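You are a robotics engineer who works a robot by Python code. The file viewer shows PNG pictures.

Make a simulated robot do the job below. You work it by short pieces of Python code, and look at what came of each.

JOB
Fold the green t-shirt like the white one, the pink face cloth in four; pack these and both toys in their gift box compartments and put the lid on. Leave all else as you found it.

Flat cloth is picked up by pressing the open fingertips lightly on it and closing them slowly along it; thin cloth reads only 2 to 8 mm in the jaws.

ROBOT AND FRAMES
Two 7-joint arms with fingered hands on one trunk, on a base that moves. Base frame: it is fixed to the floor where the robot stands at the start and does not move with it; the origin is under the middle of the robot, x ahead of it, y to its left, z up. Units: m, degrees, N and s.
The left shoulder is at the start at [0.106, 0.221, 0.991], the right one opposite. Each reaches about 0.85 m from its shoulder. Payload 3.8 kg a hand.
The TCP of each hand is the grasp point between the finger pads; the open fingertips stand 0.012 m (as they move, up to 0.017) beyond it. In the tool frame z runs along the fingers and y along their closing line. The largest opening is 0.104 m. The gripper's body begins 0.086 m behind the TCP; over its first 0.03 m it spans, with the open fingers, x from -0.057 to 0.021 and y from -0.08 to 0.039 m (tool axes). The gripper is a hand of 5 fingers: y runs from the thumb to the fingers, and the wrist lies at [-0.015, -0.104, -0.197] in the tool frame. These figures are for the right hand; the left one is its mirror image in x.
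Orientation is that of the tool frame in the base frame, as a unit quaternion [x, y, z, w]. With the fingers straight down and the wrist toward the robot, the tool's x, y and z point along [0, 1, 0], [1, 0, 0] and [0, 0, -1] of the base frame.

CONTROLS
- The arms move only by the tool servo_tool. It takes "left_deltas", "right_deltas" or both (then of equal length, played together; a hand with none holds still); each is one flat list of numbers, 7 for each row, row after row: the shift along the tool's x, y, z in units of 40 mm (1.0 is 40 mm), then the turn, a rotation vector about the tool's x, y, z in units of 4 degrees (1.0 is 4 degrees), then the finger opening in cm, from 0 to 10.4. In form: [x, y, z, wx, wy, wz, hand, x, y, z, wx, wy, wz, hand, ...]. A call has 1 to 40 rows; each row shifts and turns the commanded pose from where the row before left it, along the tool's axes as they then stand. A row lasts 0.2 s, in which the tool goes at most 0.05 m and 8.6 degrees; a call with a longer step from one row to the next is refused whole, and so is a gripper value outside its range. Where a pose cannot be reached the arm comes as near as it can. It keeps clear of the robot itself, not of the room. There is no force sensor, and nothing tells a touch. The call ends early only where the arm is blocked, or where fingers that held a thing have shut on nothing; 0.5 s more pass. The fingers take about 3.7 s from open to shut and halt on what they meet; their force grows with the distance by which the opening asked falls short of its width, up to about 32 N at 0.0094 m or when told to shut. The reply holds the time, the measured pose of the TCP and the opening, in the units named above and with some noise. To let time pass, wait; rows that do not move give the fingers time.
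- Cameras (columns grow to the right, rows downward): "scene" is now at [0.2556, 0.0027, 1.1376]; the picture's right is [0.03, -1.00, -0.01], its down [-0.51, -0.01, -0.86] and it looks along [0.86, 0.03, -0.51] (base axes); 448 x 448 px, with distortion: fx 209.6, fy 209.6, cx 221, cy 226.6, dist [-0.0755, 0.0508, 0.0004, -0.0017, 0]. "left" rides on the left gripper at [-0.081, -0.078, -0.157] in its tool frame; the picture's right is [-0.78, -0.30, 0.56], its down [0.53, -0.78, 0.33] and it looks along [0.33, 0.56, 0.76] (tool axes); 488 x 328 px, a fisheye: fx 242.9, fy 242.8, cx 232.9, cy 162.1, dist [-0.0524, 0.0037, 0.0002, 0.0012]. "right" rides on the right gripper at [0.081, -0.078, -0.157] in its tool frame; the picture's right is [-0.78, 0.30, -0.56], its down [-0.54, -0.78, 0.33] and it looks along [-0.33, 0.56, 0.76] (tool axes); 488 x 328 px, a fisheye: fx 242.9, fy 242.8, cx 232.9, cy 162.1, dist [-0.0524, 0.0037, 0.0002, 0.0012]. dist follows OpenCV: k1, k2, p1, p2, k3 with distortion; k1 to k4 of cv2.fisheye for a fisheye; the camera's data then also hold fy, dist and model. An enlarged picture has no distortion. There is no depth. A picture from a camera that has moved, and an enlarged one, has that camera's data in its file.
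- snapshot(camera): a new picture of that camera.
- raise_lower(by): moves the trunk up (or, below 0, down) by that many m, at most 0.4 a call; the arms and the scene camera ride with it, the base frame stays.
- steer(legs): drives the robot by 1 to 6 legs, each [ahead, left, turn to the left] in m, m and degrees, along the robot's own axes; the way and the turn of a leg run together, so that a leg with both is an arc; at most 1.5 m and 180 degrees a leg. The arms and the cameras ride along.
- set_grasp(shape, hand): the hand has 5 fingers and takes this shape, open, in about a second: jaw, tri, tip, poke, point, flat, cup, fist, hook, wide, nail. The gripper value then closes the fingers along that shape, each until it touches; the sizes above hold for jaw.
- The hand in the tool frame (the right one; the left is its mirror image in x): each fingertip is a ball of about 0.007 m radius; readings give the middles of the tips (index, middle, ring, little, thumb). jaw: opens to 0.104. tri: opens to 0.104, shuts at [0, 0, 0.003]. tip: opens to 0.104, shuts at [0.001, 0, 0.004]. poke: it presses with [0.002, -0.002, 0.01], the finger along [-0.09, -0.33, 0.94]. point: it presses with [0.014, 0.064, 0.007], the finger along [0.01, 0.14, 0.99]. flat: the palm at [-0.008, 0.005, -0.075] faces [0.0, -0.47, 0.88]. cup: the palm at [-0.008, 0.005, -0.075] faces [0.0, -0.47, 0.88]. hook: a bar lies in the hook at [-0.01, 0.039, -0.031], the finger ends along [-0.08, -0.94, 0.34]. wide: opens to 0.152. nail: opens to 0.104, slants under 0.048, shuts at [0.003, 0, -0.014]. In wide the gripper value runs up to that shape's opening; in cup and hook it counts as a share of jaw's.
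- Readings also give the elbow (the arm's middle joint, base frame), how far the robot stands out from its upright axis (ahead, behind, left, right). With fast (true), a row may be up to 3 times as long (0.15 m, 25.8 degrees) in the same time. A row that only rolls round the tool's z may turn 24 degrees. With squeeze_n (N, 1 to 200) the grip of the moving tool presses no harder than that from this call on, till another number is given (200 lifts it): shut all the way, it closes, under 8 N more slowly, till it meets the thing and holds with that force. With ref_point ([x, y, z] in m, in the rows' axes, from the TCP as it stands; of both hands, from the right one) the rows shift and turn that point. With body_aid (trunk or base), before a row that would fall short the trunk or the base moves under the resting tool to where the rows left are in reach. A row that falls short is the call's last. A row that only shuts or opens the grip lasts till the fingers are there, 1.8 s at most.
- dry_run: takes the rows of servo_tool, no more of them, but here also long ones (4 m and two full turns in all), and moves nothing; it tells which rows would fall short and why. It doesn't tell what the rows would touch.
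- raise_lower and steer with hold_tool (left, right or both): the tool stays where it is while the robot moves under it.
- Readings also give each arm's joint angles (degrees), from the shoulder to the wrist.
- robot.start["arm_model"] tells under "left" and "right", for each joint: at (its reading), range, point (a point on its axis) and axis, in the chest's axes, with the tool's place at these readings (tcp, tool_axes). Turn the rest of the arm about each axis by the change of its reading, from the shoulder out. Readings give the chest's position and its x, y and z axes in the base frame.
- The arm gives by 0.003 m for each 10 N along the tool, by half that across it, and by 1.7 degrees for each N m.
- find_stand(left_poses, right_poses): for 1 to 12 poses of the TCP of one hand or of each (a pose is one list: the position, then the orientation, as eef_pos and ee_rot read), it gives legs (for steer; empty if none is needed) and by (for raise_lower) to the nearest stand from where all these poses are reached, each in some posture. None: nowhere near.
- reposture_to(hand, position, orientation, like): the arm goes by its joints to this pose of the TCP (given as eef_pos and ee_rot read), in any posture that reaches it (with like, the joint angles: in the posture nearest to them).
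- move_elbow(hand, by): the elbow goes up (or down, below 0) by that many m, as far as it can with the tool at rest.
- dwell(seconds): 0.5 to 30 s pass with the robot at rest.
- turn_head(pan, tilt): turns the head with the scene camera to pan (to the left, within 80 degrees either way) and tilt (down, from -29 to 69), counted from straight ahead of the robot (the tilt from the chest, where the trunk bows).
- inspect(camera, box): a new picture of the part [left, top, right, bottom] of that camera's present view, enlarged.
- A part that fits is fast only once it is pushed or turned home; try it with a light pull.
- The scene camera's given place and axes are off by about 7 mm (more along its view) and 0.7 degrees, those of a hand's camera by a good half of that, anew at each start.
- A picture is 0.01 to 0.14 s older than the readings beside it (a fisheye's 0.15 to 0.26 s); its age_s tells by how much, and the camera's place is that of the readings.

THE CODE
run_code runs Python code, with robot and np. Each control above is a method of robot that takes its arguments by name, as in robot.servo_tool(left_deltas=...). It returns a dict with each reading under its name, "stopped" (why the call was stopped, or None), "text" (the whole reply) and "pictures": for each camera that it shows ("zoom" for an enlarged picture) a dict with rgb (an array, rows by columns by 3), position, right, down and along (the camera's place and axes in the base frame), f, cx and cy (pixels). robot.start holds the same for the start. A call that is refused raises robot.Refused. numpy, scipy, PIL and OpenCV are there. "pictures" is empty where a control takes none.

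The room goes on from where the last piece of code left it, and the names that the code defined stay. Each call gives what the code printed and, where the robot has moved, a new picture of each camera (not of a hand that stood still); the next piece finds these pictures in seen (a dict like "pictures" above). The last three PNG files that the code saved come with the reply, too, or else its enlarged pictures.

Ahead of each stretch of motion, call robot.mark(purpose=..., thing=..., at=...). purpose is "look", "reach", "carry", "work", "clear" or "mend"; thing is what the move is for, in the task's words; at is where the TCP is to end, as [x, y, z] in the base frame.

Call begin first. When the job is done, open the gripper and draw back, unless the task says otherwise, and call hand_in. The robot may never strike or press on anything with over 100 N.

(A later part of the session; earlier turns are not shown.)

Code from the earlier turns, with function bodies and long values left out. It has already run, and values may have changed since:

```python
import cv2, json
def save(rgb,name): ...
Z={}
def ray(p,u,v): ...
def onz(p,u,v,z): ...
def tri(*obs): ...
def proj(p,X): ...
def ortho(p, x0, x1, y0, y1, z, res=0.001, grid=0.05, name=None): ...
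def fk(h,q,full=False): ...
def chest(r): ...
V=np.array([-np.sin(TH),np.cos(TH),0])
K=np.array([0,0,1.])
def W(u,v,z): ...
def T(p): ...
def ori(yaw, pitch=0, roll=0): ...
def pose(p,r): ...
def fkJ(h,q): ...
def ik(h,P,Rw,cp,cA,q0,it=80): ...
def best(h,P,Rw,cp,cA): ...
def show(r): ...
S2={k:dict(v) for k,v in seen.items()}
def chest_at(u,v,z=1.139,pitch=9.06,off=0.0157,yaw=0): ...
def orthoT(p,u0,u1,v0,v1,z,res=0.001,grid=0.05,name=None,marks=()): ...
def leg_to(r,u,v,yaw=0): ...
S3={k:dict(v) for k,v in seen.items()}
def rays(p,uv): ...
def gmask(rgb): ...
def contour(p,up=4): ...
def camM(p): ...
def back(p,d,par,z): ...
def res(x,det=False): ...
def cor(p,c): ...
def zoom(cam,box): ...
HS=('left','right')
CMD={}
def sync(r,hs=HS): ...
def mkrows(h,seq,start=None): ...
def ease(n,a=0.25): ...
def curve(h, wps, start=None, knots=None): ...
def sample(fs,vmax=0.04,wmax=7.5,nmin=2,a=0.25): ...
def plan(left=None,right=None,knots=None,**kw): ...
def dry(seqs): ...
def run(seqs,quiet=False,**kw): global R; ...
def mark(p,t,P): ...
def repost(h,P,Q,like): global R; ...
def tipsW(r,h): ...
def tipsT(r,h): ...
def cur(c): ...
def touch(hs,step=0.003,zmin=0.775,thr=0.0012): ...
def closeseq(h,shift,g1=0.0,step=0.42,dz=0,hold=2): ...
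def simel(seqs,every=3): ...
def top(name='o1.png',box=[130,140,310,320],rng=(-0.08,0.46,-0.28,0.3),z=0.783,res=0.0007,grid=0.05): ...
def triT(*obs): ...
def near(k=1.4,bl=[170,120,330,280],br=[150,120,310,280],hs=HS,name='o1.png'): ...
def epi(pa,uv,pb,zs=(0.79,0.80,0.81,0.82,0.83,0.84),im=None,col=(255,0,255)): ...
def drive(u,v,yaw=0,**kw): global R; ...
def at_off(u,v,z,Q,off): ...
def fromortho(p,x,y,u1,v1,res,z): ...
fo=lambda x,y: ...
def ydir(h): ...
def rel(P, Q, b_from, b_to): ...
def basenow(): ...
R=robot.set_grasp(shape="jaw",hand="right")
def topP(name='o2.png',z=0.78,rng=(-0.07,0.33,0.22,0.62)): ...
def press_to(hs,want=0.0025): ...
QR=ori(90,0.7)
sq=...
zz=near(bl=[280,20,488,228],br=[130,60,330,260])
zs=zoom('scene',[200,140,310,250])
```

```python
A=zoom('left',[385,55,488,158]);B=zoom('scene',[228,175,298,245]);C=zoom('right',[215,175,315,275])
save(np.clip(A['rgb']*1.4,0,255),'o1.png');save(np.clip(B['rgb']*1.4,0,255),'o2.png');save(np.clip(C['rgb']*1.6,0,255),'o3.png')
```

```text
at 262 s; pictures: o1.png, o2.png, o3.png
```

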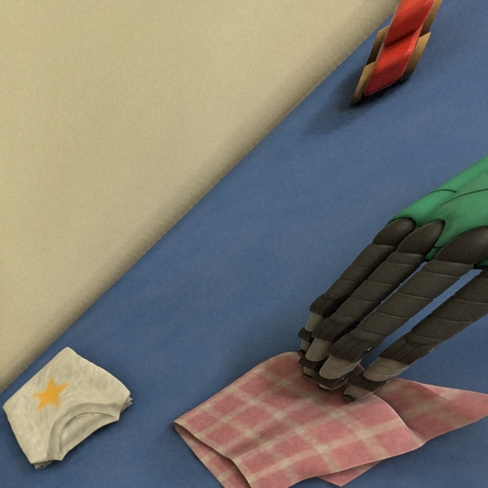

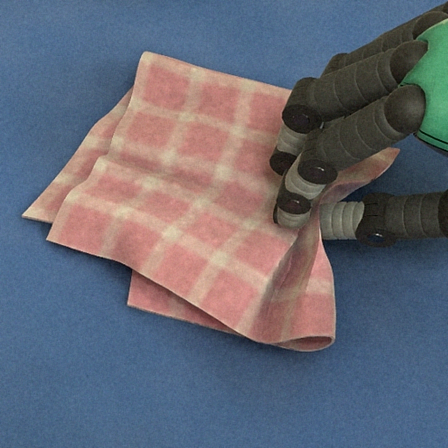

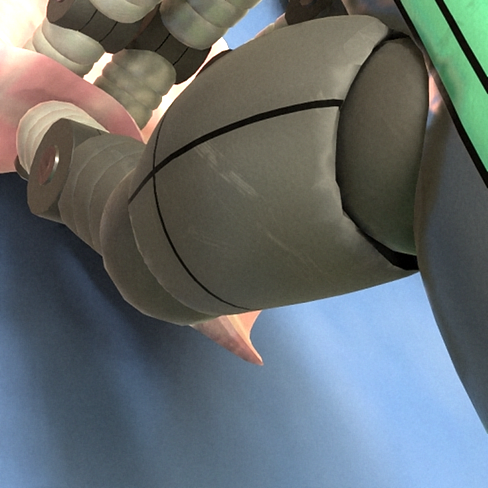

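```python
s2=cor(S2['scene'],'scene')
for uv in[(233,345),(253,325)]: print('dispenser foot',T(onz(s2,*uv,0)))
b1_=cor(Z['box1'],'scene');b3=cor(Z['bx3'],'scene');r3=cor(S3['right'],'right')
save(cv2.resize(np.clip(b3['rgb']*1.2,0,255).astype(np.uint8),None,fx=2,fy=2,interpolation=cv2.INTER_CUBIC),'o1.png')
save(cv2.resize(np.clip(b1_['rgb']*1.2,0,255).astype(np.uint8),None,fx=2,fy=2,interpolation=cv2.INTER_CUBIC),'o2.png')
orthoT(b3,-0.05,0.55,-0.78,-0.24,0.845,res=0.0007,name='o3.png');
```

```text
dispenser foot [ 0.1857 -0.932   0.    ]
dispenser foot [ 0.1902 -1.2217  0.    ]
at 262 s; pictures: o1.png, o2.png, o3.png
```

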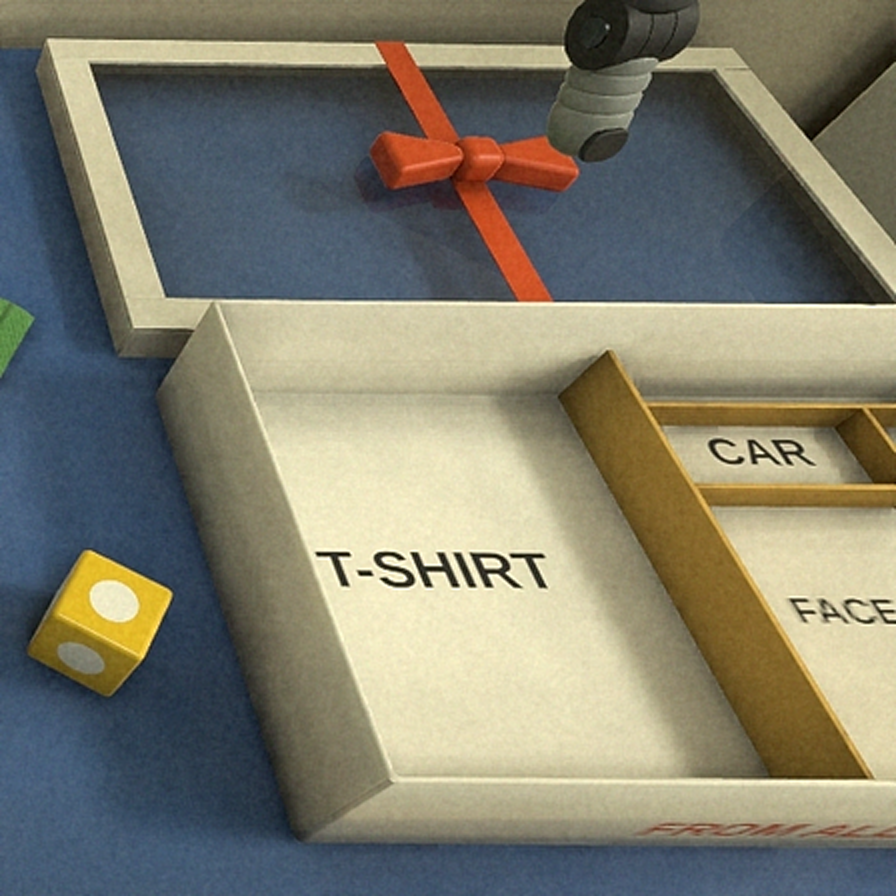

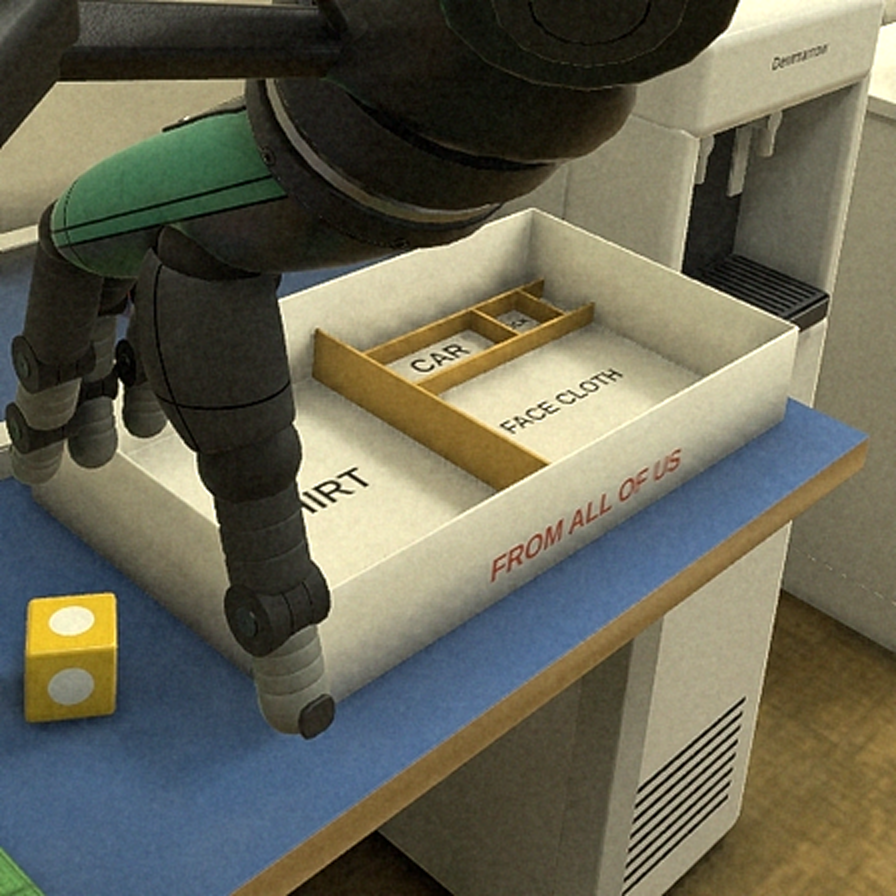

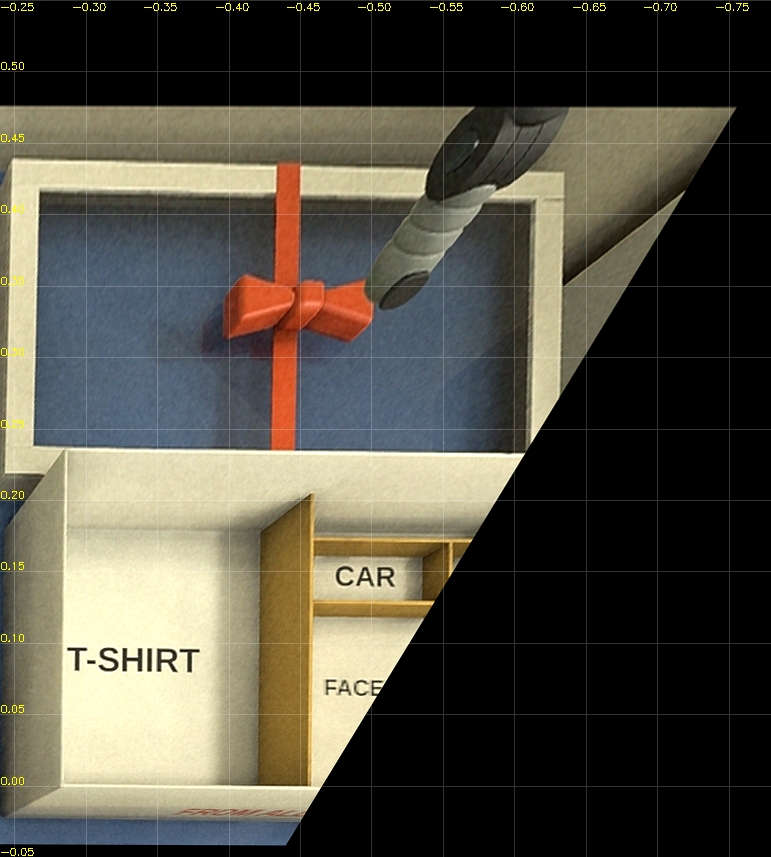

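```python
mark("carry","pink face cloth",W(0.08,-0.575,0.80))
sq=plan(right=[(W(0.145,0.275,0.86),ori(90,15),0),(W(0.14,0.25,0.95),ori(93,3),0),(W(0.13,0.18,1.0),ori(100,0),0)],vmax=0.02)
simel(sq);dry(sq);run(sq)
if not R['stopped']:
    zs=zoom('scene',[215,90,345,220]);save(np.clip(zs['rgb']*1.4,0,255),'o2.png')
    drive(-0.295,-0.32,0)
    print(T(R['left_eef_pos']),T(R['right_eef_pos']),R['right_gripper_width'])
```

```text
right elbow min z 0.947 end [-0.017 -0.156  1.054] margin 27 err 0.1 q [ 58.  62. -30. 111. 103. -88. -36.]
dry 19 every row is in reach
right fingertips at the last pose, as now bent (base frame): [[0.692, 0.058, 0.996], [0.707, 0.064, 0.997], [0.725, 0.066, 0.999], [0.738, 0.071, 1.012], [0.701, 0.045, 1.0]]
right t 266.4 T [0.1313 0.1783 1.0004] err mm [ 1.3 -1.7  0.4] rot [0.1 0.1 0.2] w 0.0093 
   tips [[0.006, 0.0112, 0.0042], [-0.0113, 0.0114, 0.004], [-0.0285, 0.0087, 0.0009], [0.001, -0.0038, 0.0002]] 
   q [56.8, 61.3, -28.1, 110.4, 102.6, -88.7, -36.3] elb [-0.016 -0.154  1.051]
drive None [-0.2916 -0.2928  0.    ] 0.9 chest [-0.2788 -0.2921  1.1396]
[ 0.3302 -0.1605  0.9397] [ 0.1562 -0.5028  0.9998] 0.0091
at 270 s; pictures: scene, right, left, o2.png
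```

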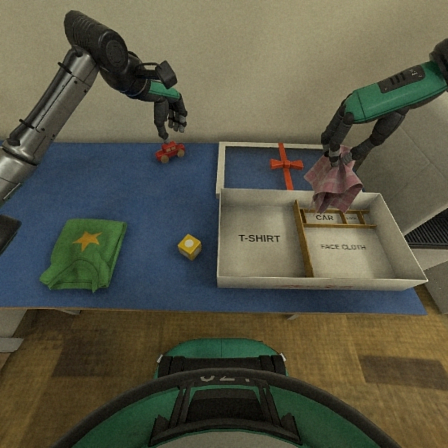

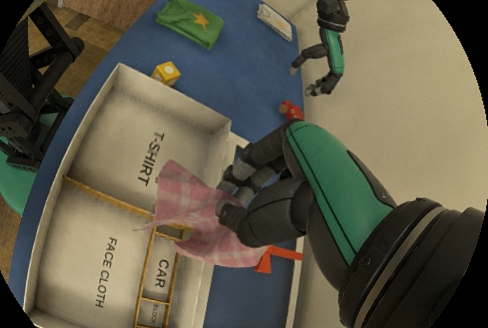

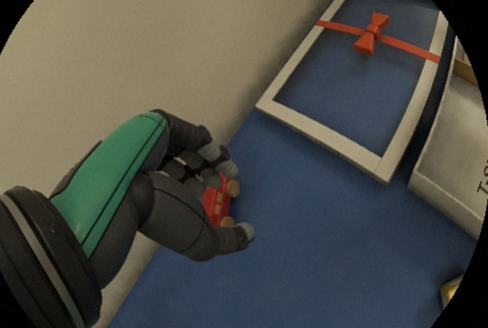

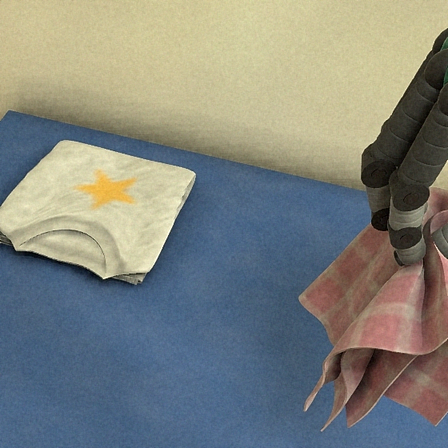

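```python
S5={k:cor(dict(v),k) for k,v in seen.items()}
Z['bx5']=zoom('scene',[205,110,435,340]);Z['cb5']=zoom('scene',[290,185,390,245]);Z['lid5']=zoom('scene',[210,120,330,200]);Z['car5']=zoom('scene',[148,132,192,176]);Z['blk5']=zoom('scene',[170,226,210,266]);Z['lidL5']=zoom('left',[250,0,450,200]);Z['bxR5']=zoom('right',[10,50,288,328])
a=orthoT(Z['bx5'],-0.04,0.28,-0.75,-0.25,0.845,res=0.0006,grid=0.02);b=orthoT(Z['bxR5'],-0.04,0.28,-0.75,-0.25,0.845,res=0.0006,grid=0.02)
save(np.vstack([a,b]),'o1.png')
a=orthoT(Z['bx5'],-0.04,0.28,-0.75,-0.25,0.797,res=0.0006,grid=0.02);b=orthoT(Z['bxR5'],-0.04,0.28,-0.75,-0.25,0.797,res=0.0006,grid=0.02)
save(np.vstack([a,b]),'o2.png')
zs=zoom('scene',[295,135,375,215]);save(np.clip(zs['rgb']*1.4,0,255),'o3.png')
```

```text
at 272 s; pictures: o1.png, o2.png, o3.png
```

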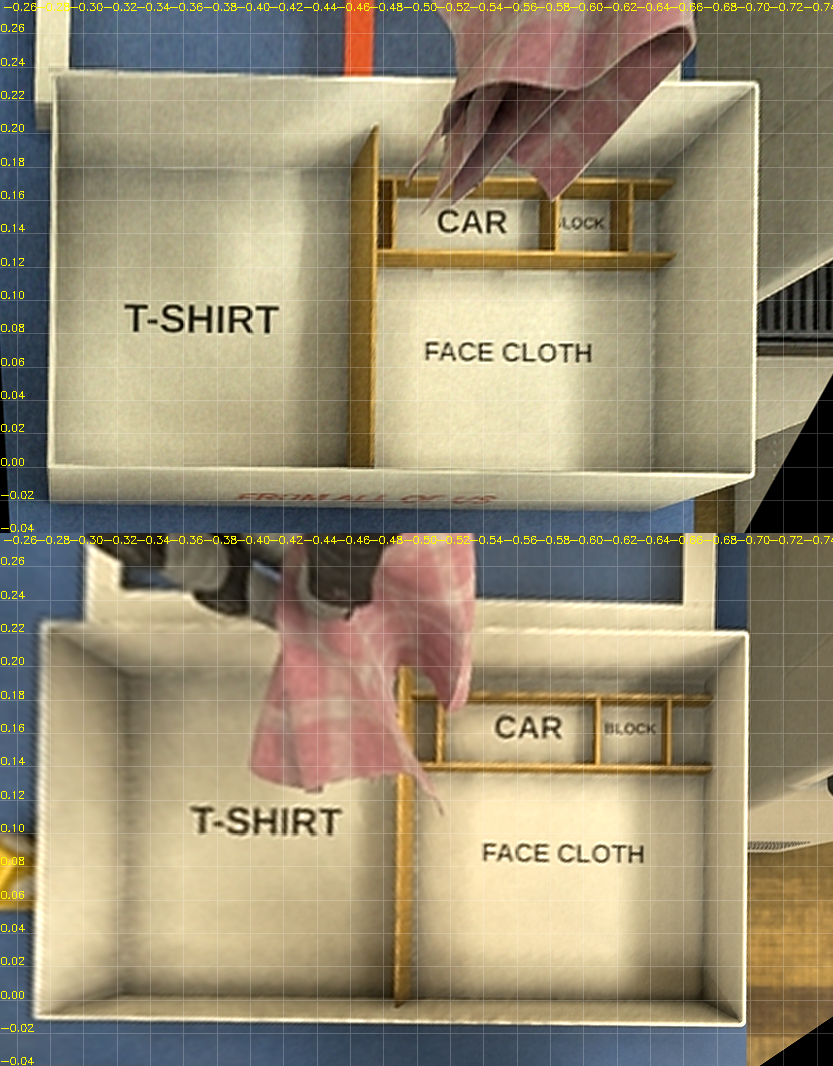

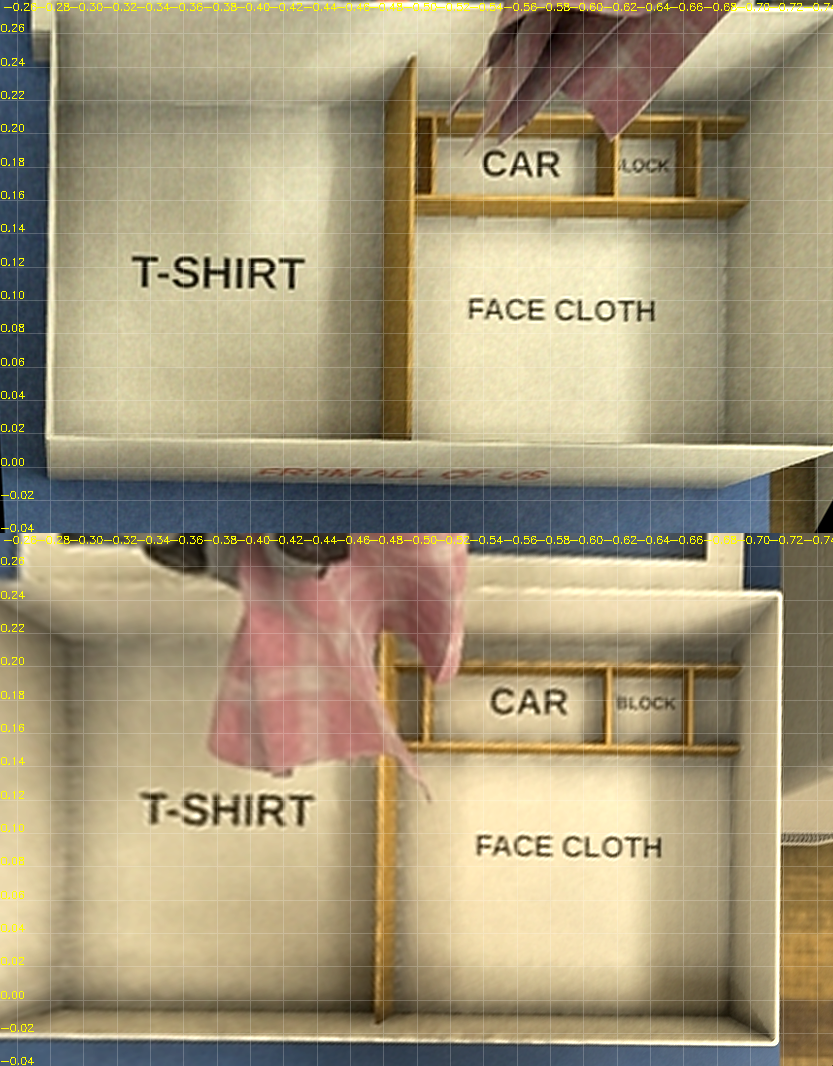

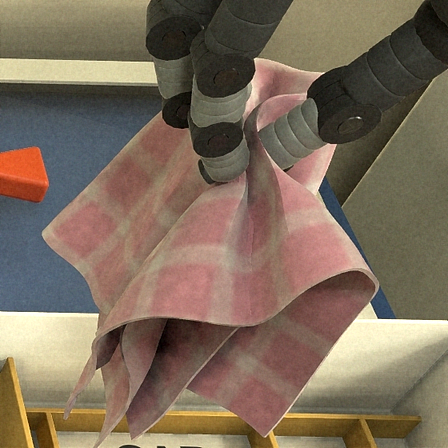

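```python
sq=plan(left=[(W(0.27,0.0,0.95),ori(-15,0),4.0),(W(0.2,0.09,0.93),ori(-5,0),4.0),(W(0.2,0.09,0.93),ori(-5,0),4.0)],
        right=[(W(0.15,-0.30,1.0),ori(42,4),0),(W(0.135,-0.15,0.97),ori(12,8),0),(W(0.13,-0.122,0.925),ori(8,8),0)],knots=[0,0.45,0.85,1],vmax=0.028)
simel(sq);dry(sq)
sq2=plan(right=[(W(0.15,-0.122,0.89),ori(8,6),0),(W(0.20,-0.126,0.84),ori(8,3),0),(W(0.245,-0.132,0.808),ori(8,0),0),(W(0.29,-0.138,0.798),ori(8,-2),0)],vmax=0.012)
cp,cA=chest(R);q=np.array(R['right_joint angles'])
for P,Q,g in sq['right']: q=ik('right',P,Q,cp,cA,q)[0]
for P,Q,g in [(W(0.15,-0.122,0.89),ori(8,6),0),(W(0.20,-0.126,0.84),ori(8,3),0),(W(0.29,-0.138,0.798),ori(8,-2),0)]:
    q,ep,mg,el=ik('right',P,Q,cp,cA,q);print(q.round(0),round(ep,1),round(mg),T(el).round(2))
```

```text
left elbow min z 1.008 end [-0.214  0.22   1.103] margin 30 err 0.1 q [ 18.  84.  -7. 114.  72. -60.  22.]
right elbow min z 1.014 end [ 0.029 -0.47   1.014] margin 10 err 0.1 q [  73.   -2.  -77.  104.   21. -104.   78.]
dry 22 every row is in reach
left fingertips at the last pose, as now bent (base frame): [[0.808, -0.034, 0.926], [0.807, -0.017, 0.926], [0.806, 0.0, 0.929], [0.808, 0.016, 0.942], [0.753, -0.03, 0.927]]
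right fingertips at the last pose, as now bent (base frame): [[0.749, -0.239, 0.922], [0.754, -0.255, 0.923], [0.755, -0.273, 0.925], [0.758, -0.286, 0.938], [0.736, -0.249, 0.924]]
[ 71.  -1. -78.  99.  20. -98.  77.] 0.0 17 [ 0.02 -0.48  1.  ]
[ 70.  -0. -79.  87.  22. -87.  73.] 0.2 23 [ 0.02 -0.48  1.  ]
[ 72.  -7. -75.  59.  29. -71.  60.] 0.0 16 [ 0.02 -0.45  1.01]
at 272 s; pictures: scene
```

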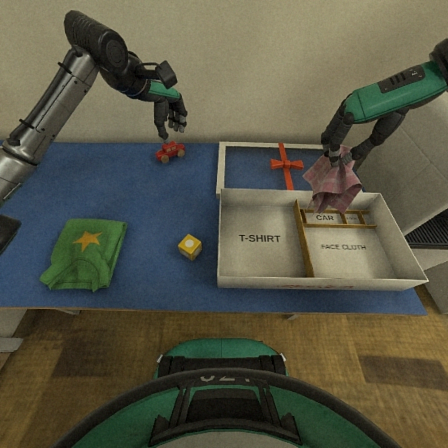

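```python
mark("work","pink face cloth",W(0.29,-0.138,0.798))
sq=plan(left=[(W(0.28,0.02,0.95),ori(-15,0),4.0),(W(0.22,0.12,0.92),ori(-5,0),4.0),(W(0.22,0.12,0.92),ori(-5,0),4.0)],
        right=[(W(0.15,-0.30,1.0),ori(42,4),0),(W(0.135,-0.15,0.97),ori(12,8),0),(W(0.13,-0.122,0.925),ori(8,8),0)],knots=[0,0.45,0.85,1],vmax=0.028)
run(sq,quiet=True)
if not R['stopped']:
    run(plan(right=[(W(0.15,-0.122,0.89),ori(8,6),0),(W(0.20,-0.126,0.84),ori(8,3),0),(W(0.245,-0.132,0.808),ori(8,0),0),(W(0.29,-0.138,0.798),ori(8,-2),0)],vmax=0.012))
zz=near(bl=[300,40,488,228],br=[90,110,308,328]);zs=zoom('scene',[120,160,220,260]);orthoT(zs,0.12,0.36,-0.26,0.0,0.787,res=0.0004,grid=0.02,name='o2.png');
```

```text
right t 281.7 T [ 0.2901 -0.1367  0.798 ] err mm [ 0.1  1.3 -0. ] rot [-0.4 -0.1 -0.1] w 0.0077 
   tips [[0.0058, 0.0106, 0.0031], [-0.0103, 0.0114, 0.0041], [-0.028, 0.0064, 0.0016], [-0.0011, -0.0035, 0.0008]] 
   q [79.5, -5.3, -86.5, 59.2, 38.7, -67.5, 65.8] elb [ 0.036 -0.451  1.04 ]
at 282 s; pictures: scene, right, left, o1.png, o2.png
```

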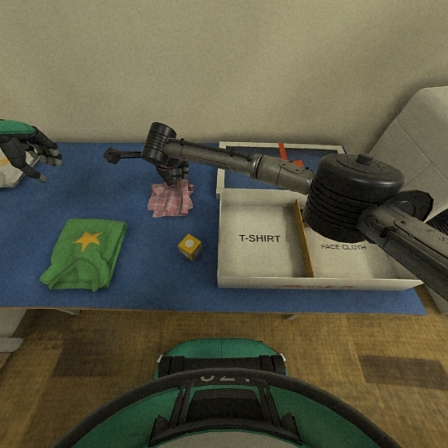

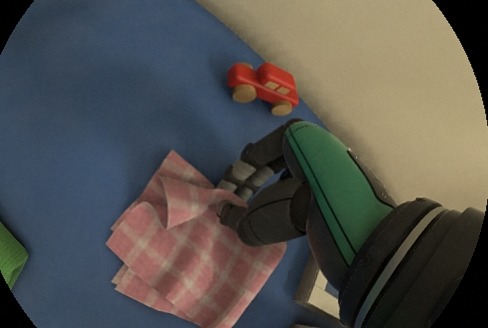

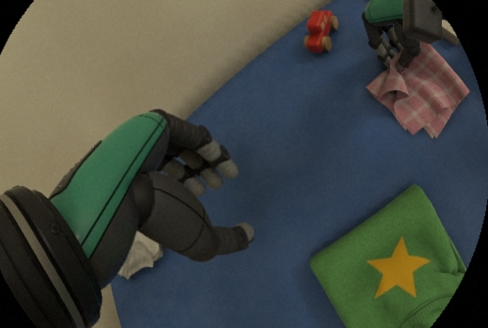

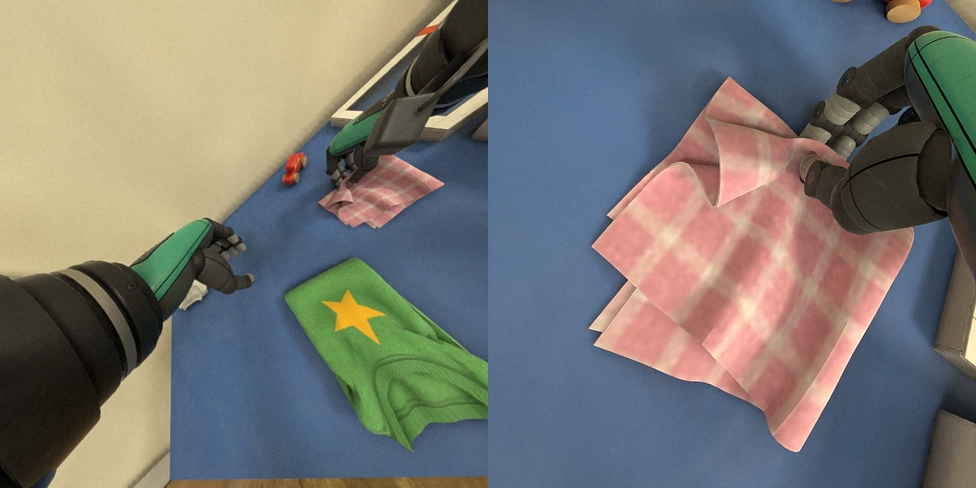

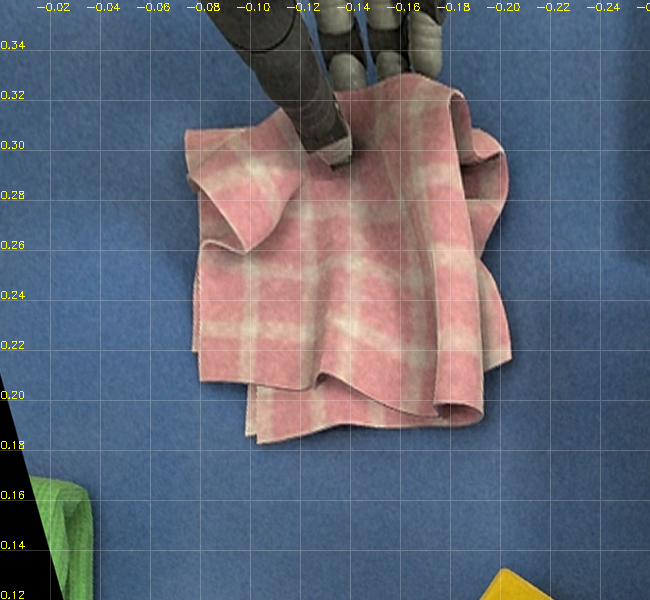

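```python
mark("clear","pink face cloth",W(0.32,-0.16,0.85))
sq=plan(right=[(W(0.293,-0.138,0.800),ori(8,0),2.2),(W(0.312,-0.140,0.808),ori(12,2),3.0),(W(0.31,-0.165,0.855),ori(25,4),3.0)],knots=[0,0.3,0.6,1],nmin=12,a=0.1)
simel(sq);dry(sq);run(sq)
zz=near(bl=[355,20,488,153],br=[90,120,298,328]);zs=zoom('scene',[130,160,210,240]);orthoT(zs,0.14,0.38,-0.26,-0.02,0.787,res=0.0004,grid=0.02,name='o2.png');
```

```text
right elbow min z 1.039 end [ 0.048 -0.515  1.059] margin 18 err 0.2 q [ 84.   7. -84.  73.  45. -59.  49.]
dry 12 every row is in reach
right fingertips at the last pose, as now bent (base frame): [[0.93, -0.256, 0.853], [0.939, -0.269, 0.852], [0.945, -0.287, 0.855], [0.953, -0.298, 0.868], [0.922, -0.269, 0.854]]
right t 284.5 T [ 0.3104 -0.1642  0.8549] err mm [ 0.4  0.8 -0.1] rot [-0.2 -0.2 -0. ] w 0.0278 
   tips [[0.0062, 0.0214, 0.0045], [-0.0116, 0.0216, 0.0045], [-0.0283, 0.022, 0.001], [0.0005, -0.0224, 0.0036]] 
   q [84.0, 7.3, -84.8, 72.6, 44.6, -59.0, 49.6] elb [ 0.049 -0.515  1.06 ]
at 285 s; pictures: scene, right, o1.png, o2.png
```

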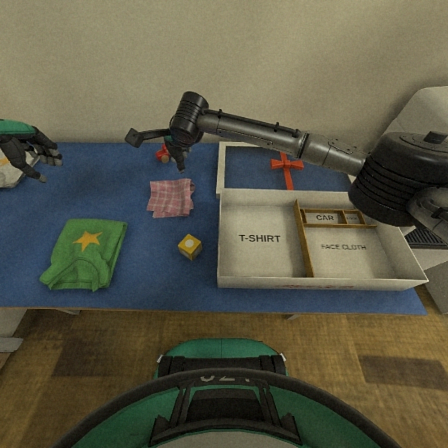

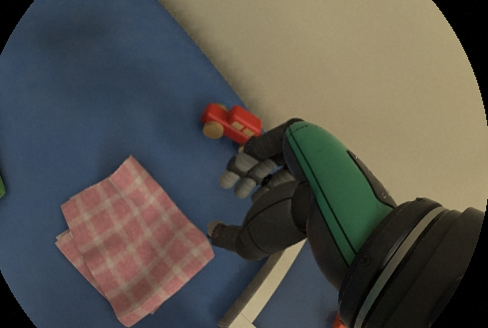

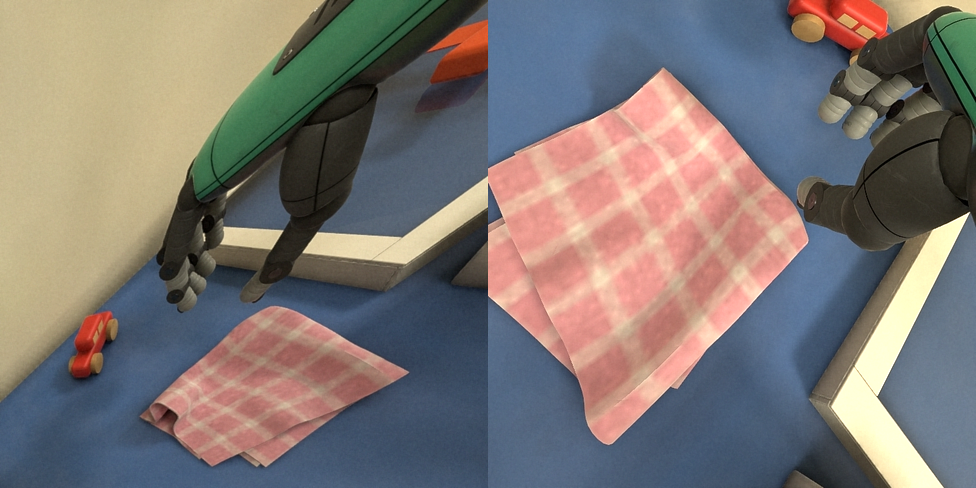

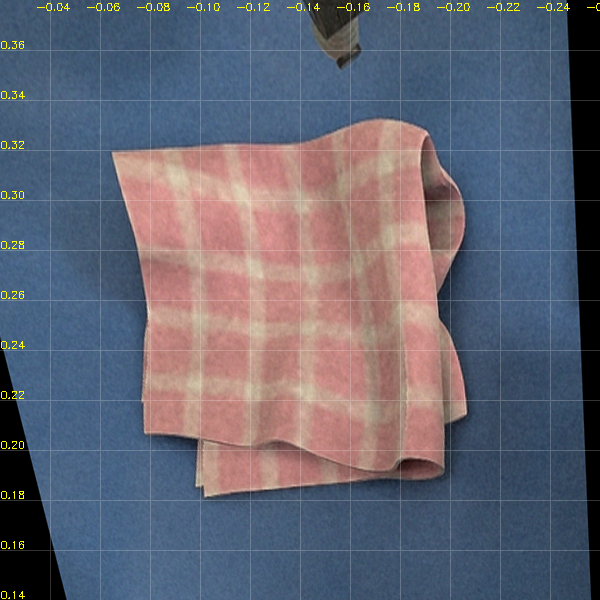

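```python
mark("reach","pink face cloth",W(0.295,-0.181,0.789))
QL=ori(-26,-1,-10);QR=ori(26,-1,10)
sq=plan(left=[(W(0.27,0.0,0.895),ori(-20,0,-6),3.6),(W(0.295,-0.075,0.865),QL,3.6),(W(0.296,-0.086,0.835),QL,3.6)],
        right=[(W(0.305,-0.175,0.858),ori(26,1,5),3.4),(W(0.298,-0.183,0.855),QR,3.6),(W(0.297,-0.183,0.835),QR,3.6)],knots=[0,0.45,0.82,1],vmax=0.03)
simel(sq);dry(sq);run(sq)
zz=near(bl=[200,130,400,328],br=[90,130,290,328])
a=orthoT(zz['left'],0.16,0.36,-0.23,-0.04,0.79,res=0.0004,grid=0.02,marks=np.r_[tipsT(R,'left'),tipsT(R,'right')]);b=orthoT(zz['right'],0.16,0.36,-0.23,-0.04,0.79,res=0.0004,grid=0.02,marks=np.r_[tipsT(R,'left'),tipsT(R,'right')])
save(np.hstack([a,b]),'o2.png')
```

```text
left elbow min z 0.97 end [-0.079  0.11   0.97 ] margin 38 err 0.1 q [ 48.  40. -34.  88.  62. -68.   0.]
right elbow min z 1.043 end [ 0.042 -0.543  1.043] margin 31 err 0.2 q [ 80.  13. -81.  74.  55. -55.  43.]
dry 13 every row is in reach
left fingertips at the last pose, as now bent (base frame): [[0.923, -0.205, 0.832], [0.928, -0.189, 0.829], [0.933, -0.173, 0.829], [0.941, -0.158, 0.839], [0.873, -0.182, 0.833]]
right fingertips at the last pose, as now bent (base frame): [[0.928, -0.269, 0.832], [0.937, -0.283, 0.829], [0.947, -0.297, 0.829], [0.958, -0.31, 0.839], [0.895, -0.298, 0.832]]
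left t 287.5 T [ 0.2962 -0.0857  0.8348] err mm [ 0.2  0.3 -0.2] rot [0.3 0.  0. ] w 0.0362 
   tips [[-0.0057, 0.0249, 0.0038], [0.0111, 0.025, 0.0033], [0.0291, 0.0245, 0.0004], [0.0002, -0.0262, 0.0035]] 
   q [48.4, 40.2, -33.4, 88.2, 62.2, -68.1, 0.0] elb [-0.078  0.109  0.969]
right t 287.5 T [ 0.2976 -0.1822  0.8345] err mm [ 0.6  0.8 -0.5] rot [-0.1 -0.1  0.1] w 0.0338 
   tips [[0.0058, 0.0241, 0.0038], [-0.0114, 0.0233, 0.0041], [-0.0278, 0.0246, 0.0001], [-0.0003, -0.0249, 0.0032]] 
   q [79.4, 12.6, -80.2, 73.6, 54.7, -55.1, 42.8] elb [ 0.041 -0.542  1.041]
at 288 s; pictures: scene, right, left, o1.png, o2.png
```

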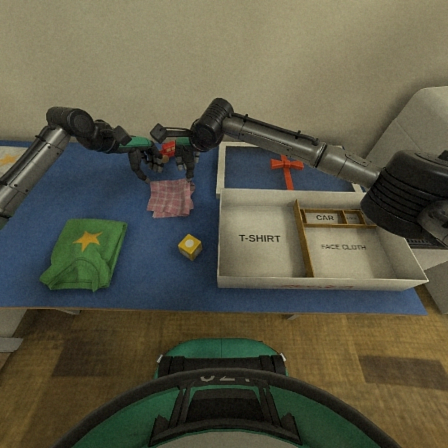

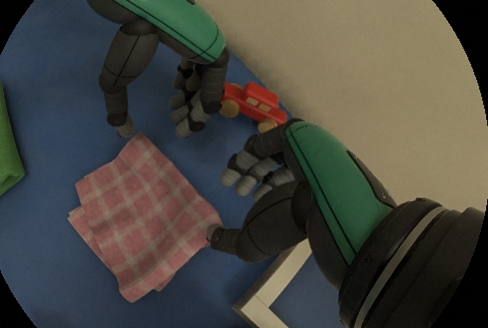

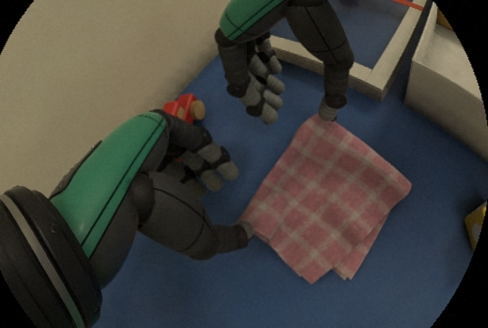

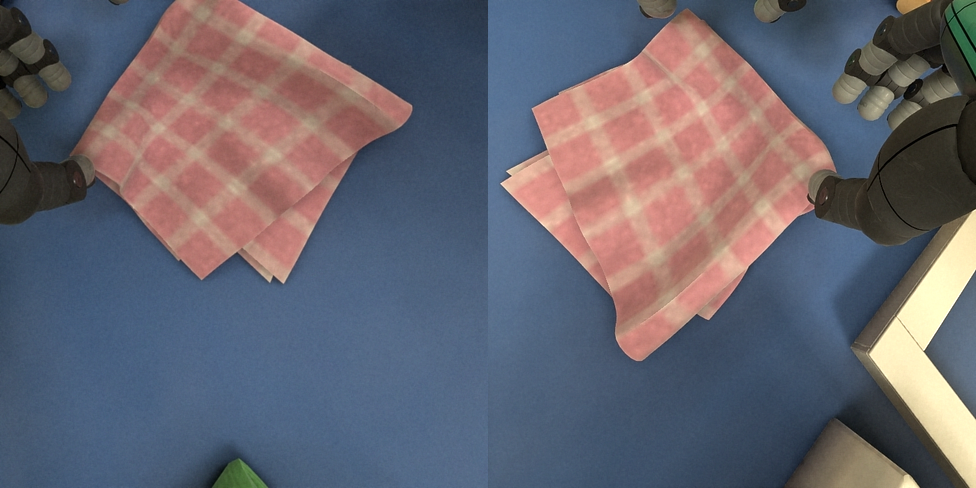

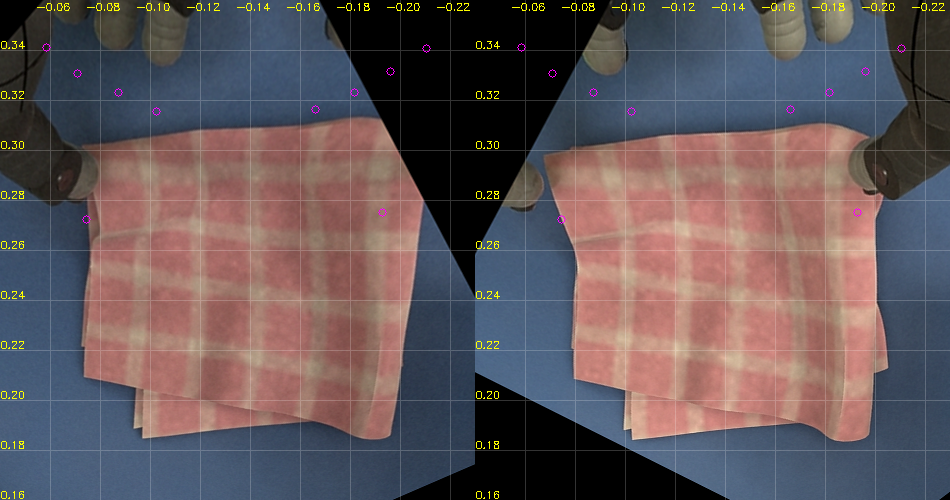

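```python
import inspect as _i
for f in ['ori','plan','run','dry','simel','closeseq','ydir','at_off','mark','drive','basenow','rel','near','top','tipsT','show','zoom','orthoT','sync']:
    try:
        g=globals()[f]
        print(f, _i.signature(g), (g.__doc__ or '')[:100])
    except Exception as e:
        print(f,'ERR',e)
show(R)
print(CMD)
print(list(Z.keys()))
```

```text
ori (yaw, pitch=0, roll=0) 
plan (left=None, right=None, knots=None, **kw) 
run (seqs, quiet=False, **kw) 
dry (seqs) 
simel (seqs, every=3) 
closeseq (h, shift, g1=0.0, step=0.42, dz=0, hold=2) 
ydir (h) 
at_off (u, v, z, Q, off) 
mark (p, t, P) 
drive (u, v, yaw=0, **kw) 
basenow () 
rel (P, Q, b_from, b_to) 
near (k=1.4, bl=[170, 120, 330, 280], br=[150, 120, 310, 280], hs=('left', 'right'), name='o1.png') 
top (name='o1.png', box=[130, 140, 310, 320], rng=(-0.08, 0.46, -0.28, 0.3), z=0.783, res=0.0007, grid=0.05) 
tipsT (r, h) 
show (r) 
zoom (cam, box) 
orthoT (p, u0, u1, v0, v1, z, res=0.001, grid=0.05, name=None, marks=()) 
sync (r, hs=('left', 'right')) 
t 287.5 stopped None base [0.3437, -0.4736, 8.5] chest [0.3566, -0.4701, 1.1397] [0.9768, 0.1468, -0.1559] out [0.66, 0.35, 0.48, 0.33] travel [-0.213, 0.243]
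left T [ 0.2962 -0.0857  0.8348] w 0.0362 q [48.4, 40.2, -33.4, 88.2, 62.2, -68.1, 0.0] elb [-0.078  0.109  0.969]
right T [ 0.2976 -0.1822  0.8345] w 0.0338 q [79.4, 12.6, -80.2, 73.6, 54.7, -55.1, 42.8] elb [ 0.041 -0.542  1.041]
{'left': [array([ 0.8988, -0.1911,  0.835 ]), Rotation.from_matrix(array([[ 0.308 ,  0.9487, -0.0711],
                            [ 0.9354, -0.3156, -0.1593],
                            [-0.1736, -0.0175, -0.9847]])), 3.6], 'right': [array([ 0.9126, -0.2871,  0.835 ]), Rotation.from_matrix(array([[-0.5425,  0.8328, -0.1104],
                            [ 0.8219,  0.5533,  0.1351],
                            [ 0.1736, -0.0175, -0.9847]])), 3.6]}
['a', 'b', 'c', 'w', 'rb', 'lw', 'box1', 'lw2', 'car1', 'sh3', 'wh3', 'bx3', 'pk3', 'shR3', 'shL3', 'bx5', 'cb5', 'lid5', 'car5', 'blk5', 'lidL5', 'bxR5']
at 288 s; pictures: none, as the robot has not moved
```

```python
import dis
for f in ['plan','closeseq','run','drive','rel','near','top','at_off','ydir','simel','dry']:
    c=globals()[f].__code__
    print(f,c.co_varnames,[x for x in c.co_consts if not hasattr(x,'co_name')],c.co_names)
D=near(name='o1.png')
s=robot.snapshot(camera='scene')['pictures']['scene']; save(s['rgb'],'o2.png')
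```

```text
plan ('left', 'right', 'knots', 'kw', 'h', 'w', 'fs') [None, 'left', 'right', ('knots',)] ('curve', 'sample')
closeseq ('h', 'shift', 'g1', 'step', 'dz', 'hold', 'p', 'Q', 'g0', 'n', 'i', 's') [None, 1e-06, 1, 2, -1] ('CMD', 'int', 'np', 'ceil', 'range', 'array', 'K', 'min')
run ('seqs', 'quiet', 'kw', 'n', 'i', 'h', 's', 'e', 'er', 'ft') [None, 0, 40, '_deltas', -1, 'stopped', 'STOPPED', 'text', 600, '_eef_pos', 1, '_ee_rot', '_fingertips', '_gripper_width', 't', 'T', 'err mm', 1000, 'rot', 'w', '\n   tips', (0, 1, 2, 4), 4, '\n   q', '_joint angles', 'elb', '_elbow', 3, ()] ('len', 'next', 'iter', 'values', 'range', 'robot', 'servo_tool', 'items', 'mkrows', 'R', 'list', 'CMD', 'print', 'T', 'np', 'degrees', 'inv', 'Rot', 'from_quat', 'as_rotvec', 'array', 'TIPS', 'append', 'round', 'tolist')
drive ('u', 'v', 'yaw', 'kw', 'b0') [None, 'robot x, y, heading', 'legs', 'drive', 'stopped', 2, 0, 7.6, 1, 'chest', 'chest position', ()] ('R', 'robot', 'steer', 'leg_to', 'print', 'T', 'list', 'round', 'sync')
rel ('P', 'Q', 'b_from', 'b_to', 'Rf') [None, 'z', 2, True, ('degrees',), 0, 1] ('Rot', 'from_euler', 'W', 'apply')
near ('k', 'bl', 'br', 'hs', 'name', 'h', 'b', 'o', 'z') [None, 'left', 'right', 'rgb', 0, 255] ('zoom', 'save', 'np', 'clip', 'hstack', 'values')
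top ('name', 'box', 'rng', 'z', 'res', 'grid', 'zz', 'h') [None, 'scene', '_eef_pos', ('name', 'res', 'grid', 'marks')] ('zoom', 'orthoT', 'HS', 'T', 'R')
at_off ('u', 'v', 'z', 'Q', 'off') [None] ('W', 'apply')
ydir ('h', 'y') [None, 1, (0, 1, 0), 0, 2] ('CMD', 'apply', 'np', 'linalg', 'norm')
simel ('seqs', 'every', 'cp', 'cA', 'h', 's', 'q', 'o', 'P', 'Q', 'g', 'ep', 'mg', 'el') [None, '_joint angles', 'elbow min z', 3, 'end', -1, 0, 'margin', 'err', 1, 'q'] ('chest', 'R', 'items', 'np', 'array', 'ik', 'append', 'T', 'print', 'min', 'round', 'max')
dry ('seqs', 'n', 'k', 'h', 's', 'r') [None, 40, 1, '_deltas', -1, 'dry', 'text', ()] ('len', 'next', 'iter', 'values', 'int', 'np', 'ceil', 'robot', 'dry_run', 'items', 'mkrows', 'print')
at 288 s; pictures: o1.png, o2.png
```

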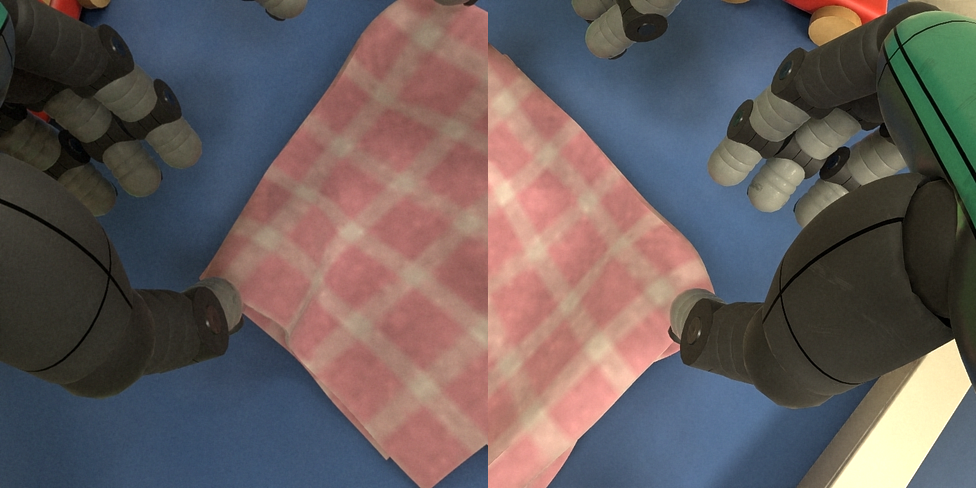

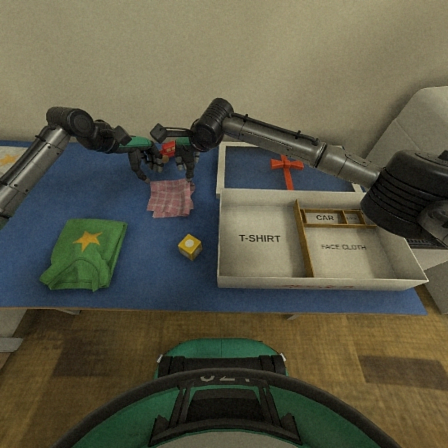

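```python
zl=zoom('left',[130,60,420,328]); zr=zoom('right',[70,60,360,328])
for h,z,n in (('left',zl,'o1.png'),('right',zr,'o2.png')):
    tp=tipsT(R,h); print(h,np.round(tp,4))
    orthoT(z,0.16,0.38,-0.25,-0.03,0.79,res=0.0004,grid=0.02,name=n,marks=[np.array(t) for t in tp])
```

```text
left [[ 0.3157 -0.1023  0.8315]
 [ 0.3231 -0.0874  0.8291]
 [ 0.3306 -0.0708  0.8288]
 [ 0.3413 -0.0585  0.838 ]
 [ 0.2724 -0.0745  0.8319]]
right [[ 0.3165 -0.1659  0.8314]
 [ 0.3231 -0.1815  0.8281]
 [ 0.3316 -0.1961  0.8292]
 [ 0.341  -0.2104  0.8389]
 [ 0.2751 -0.1928  0.8317]]
at 288 s; pictures: o1.png, o2.png
```

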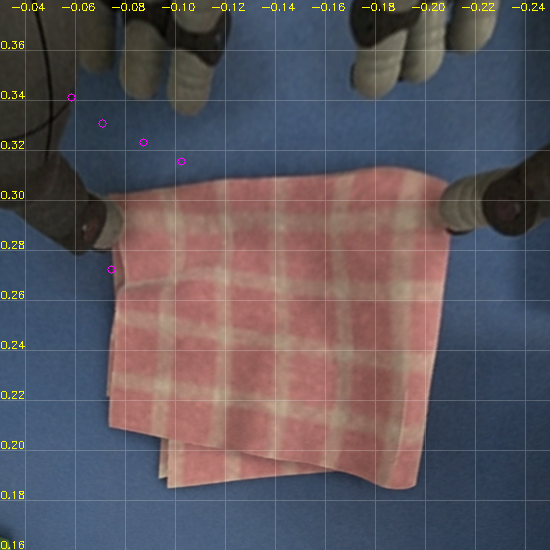

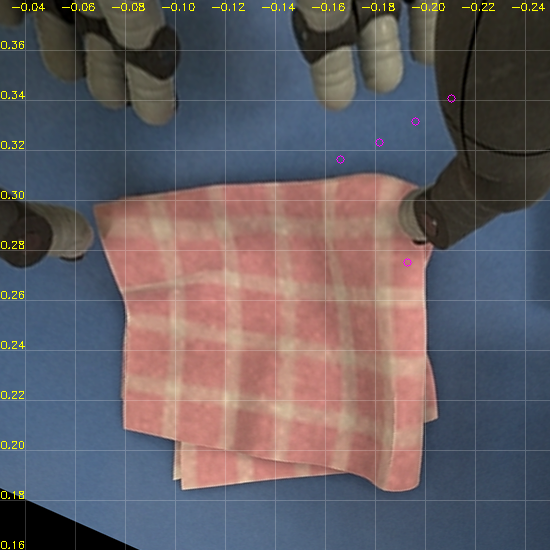

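```python
QL=ori(-26,-1,-10); QR=ori(26,-1,10)
PL=W(0.2955,-0.0995,0.7865); PR=W(0.298,-0.1835,0.786)
sq=plan(left=[(PL+0.02*K,QL,3.6),(PL,QL,3.6)],right=[(PR+0.02*K,QR,3.6),(PR,QR,3.6)],vmax=0.012)
print(len(sq['left']))
dry(sq); simel(sq)
c=globals()['sample'].__code__; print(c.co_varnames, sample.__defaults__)
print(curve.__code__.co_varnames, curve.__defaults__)
```

```text
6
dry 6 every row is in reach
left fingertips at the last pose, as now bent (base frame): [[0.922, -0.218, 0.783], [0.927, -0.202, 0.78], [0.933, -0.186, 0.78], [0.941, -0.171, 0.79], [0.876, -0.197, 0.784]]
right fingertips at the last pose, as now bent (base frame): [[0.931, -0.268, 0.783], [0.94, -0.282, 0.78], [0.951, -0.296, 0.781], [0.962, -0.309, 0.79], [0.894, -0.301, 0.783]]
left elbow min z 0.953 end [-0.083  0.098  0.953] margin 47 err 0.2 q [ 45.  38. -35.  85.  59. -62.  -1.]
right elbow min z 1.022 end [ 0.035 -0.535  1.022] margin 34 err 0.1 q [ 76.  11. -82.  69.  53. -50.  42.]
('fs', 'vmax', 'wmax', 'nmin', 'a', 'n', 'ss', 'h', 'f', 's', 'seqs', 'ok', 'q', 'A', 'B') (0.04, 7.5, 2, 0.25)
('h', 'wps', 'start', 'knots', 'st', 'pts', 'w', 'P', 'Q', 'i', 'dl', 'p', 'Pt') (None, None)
at 288 s; pictures: scene
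```

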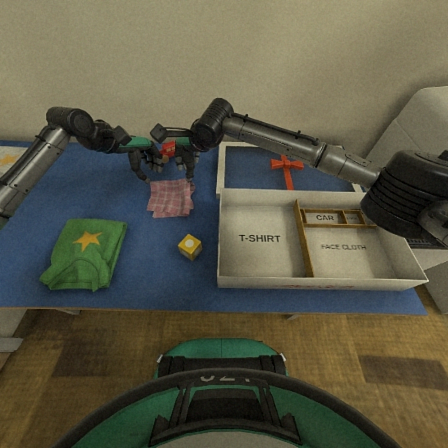

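```python
mark('reach','pink face cloth',PR)
run(sq,squeeze_n=10)
D=near(name='o1.png')
```

```text
left t 289.2 T [ 0.2965 -0.0997  0.7907] err mm [ 1.  -0.2  4.2] rot [-0.4  0.4  0.3] w 0.0366 
   tips [[-0.0057, 0.0249, 0.0038], [0.0112, 0.0245, 0.003], [0.028, 0.0259, 0.0001], [0.0002, -0.0262, 0.0035]] 
   q [45.3, 37.6, -35.2, 85.5, 59.3, -62.6, -1.2] elb [-0.083  0.098  0.953]
right t 289.2 T [ 0.2986 -0.182   0.7889] err mm [0.6 1.5 2.9] rot [-0.4 -0.  -0.1] w 0.035 
   tips [[0.0058, 0.0241, 0.0038], [-0.0114, 0.0233, 0.0041], [-0.0278, 0.0246, 0.0001], [0.0003, -0.0259, 0.0035]] 
   q [76.4, 11.1, -83.1, 69.0, 52.9, -49.5, 42.5] elb [ 0.036 -0.535  1.025]
at 289 s; pictures: scene, right, left, o1.png
```

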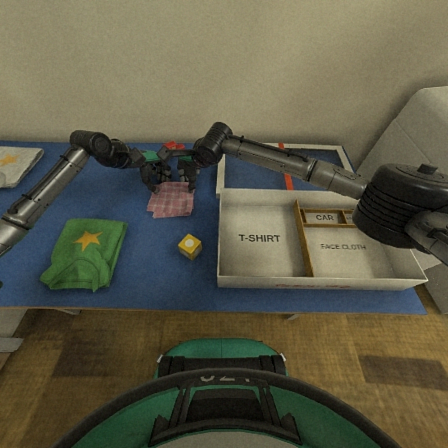

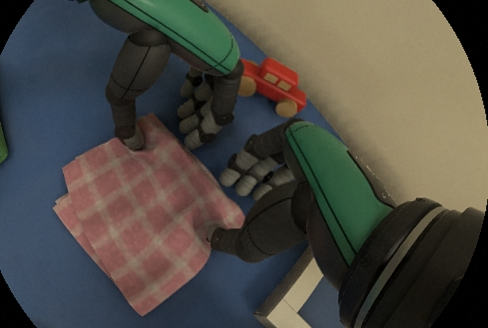

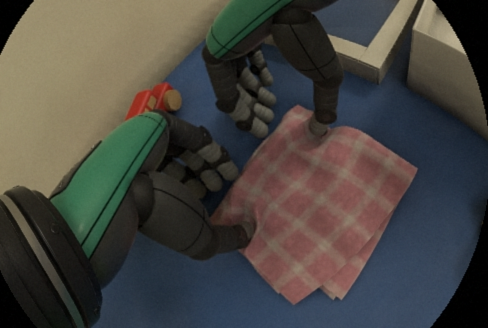

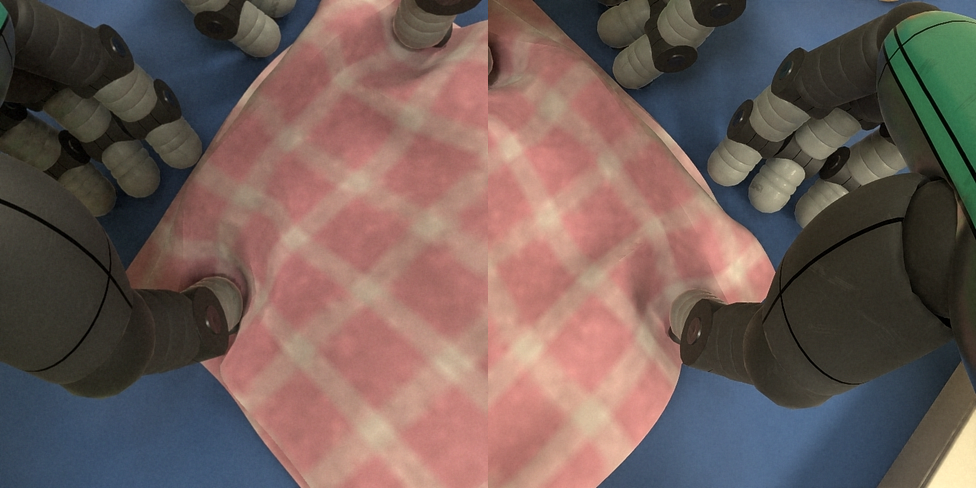

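```python
mark('reach','pink face cloth',PR)
cs={h:closeseq(h,-0.005*ydir(h),g1=0,step=0.35,hold=3) for h in HS}
print([len(v) for v in cs.values()])
run(cs,squeeze_n=10)
D=near(name='o1.png')
```

```text
[14, 14]
left t 293.0 T [ 0.2925 -0.0981  0.7903] err mm [ 1.5 -0.8  3.8] rot [-0.3  0.3  0.2] w 0.0086 
   tips [[-0.0062, 0.0114, 0.0041], [0.0111, 0.0112, 0.0033], [0.027, 0.006, -0.0003], [-0.0007, -0.0048, 0.0009]] 
   q [44.6, 38.4, -34.9, 86.7, 59.5, -62.6, -0.9] elb [-0.086  0.101  0.953]
right t 293.0 T [ 0.2934 -0.1849  0.7881] err mm [-0.1  0.8  2.1] rot [-0.3  0.   0.1] w 0.0102 
   tips [[0.0062, 0.0104, 0.0032], [-0.0114, 0.0107, 0.003], [-0.0281, 0.0068, -0.0002], [0.0015, -0.0057, 0.0004]] 
   q [76.1, 12.3, -83.1, 71.2, 52.2, -49.9, 43.6] elb [ 0.035 -0.54   1.023]
at 293 s; pictures: scene, right, left, o1.png
```

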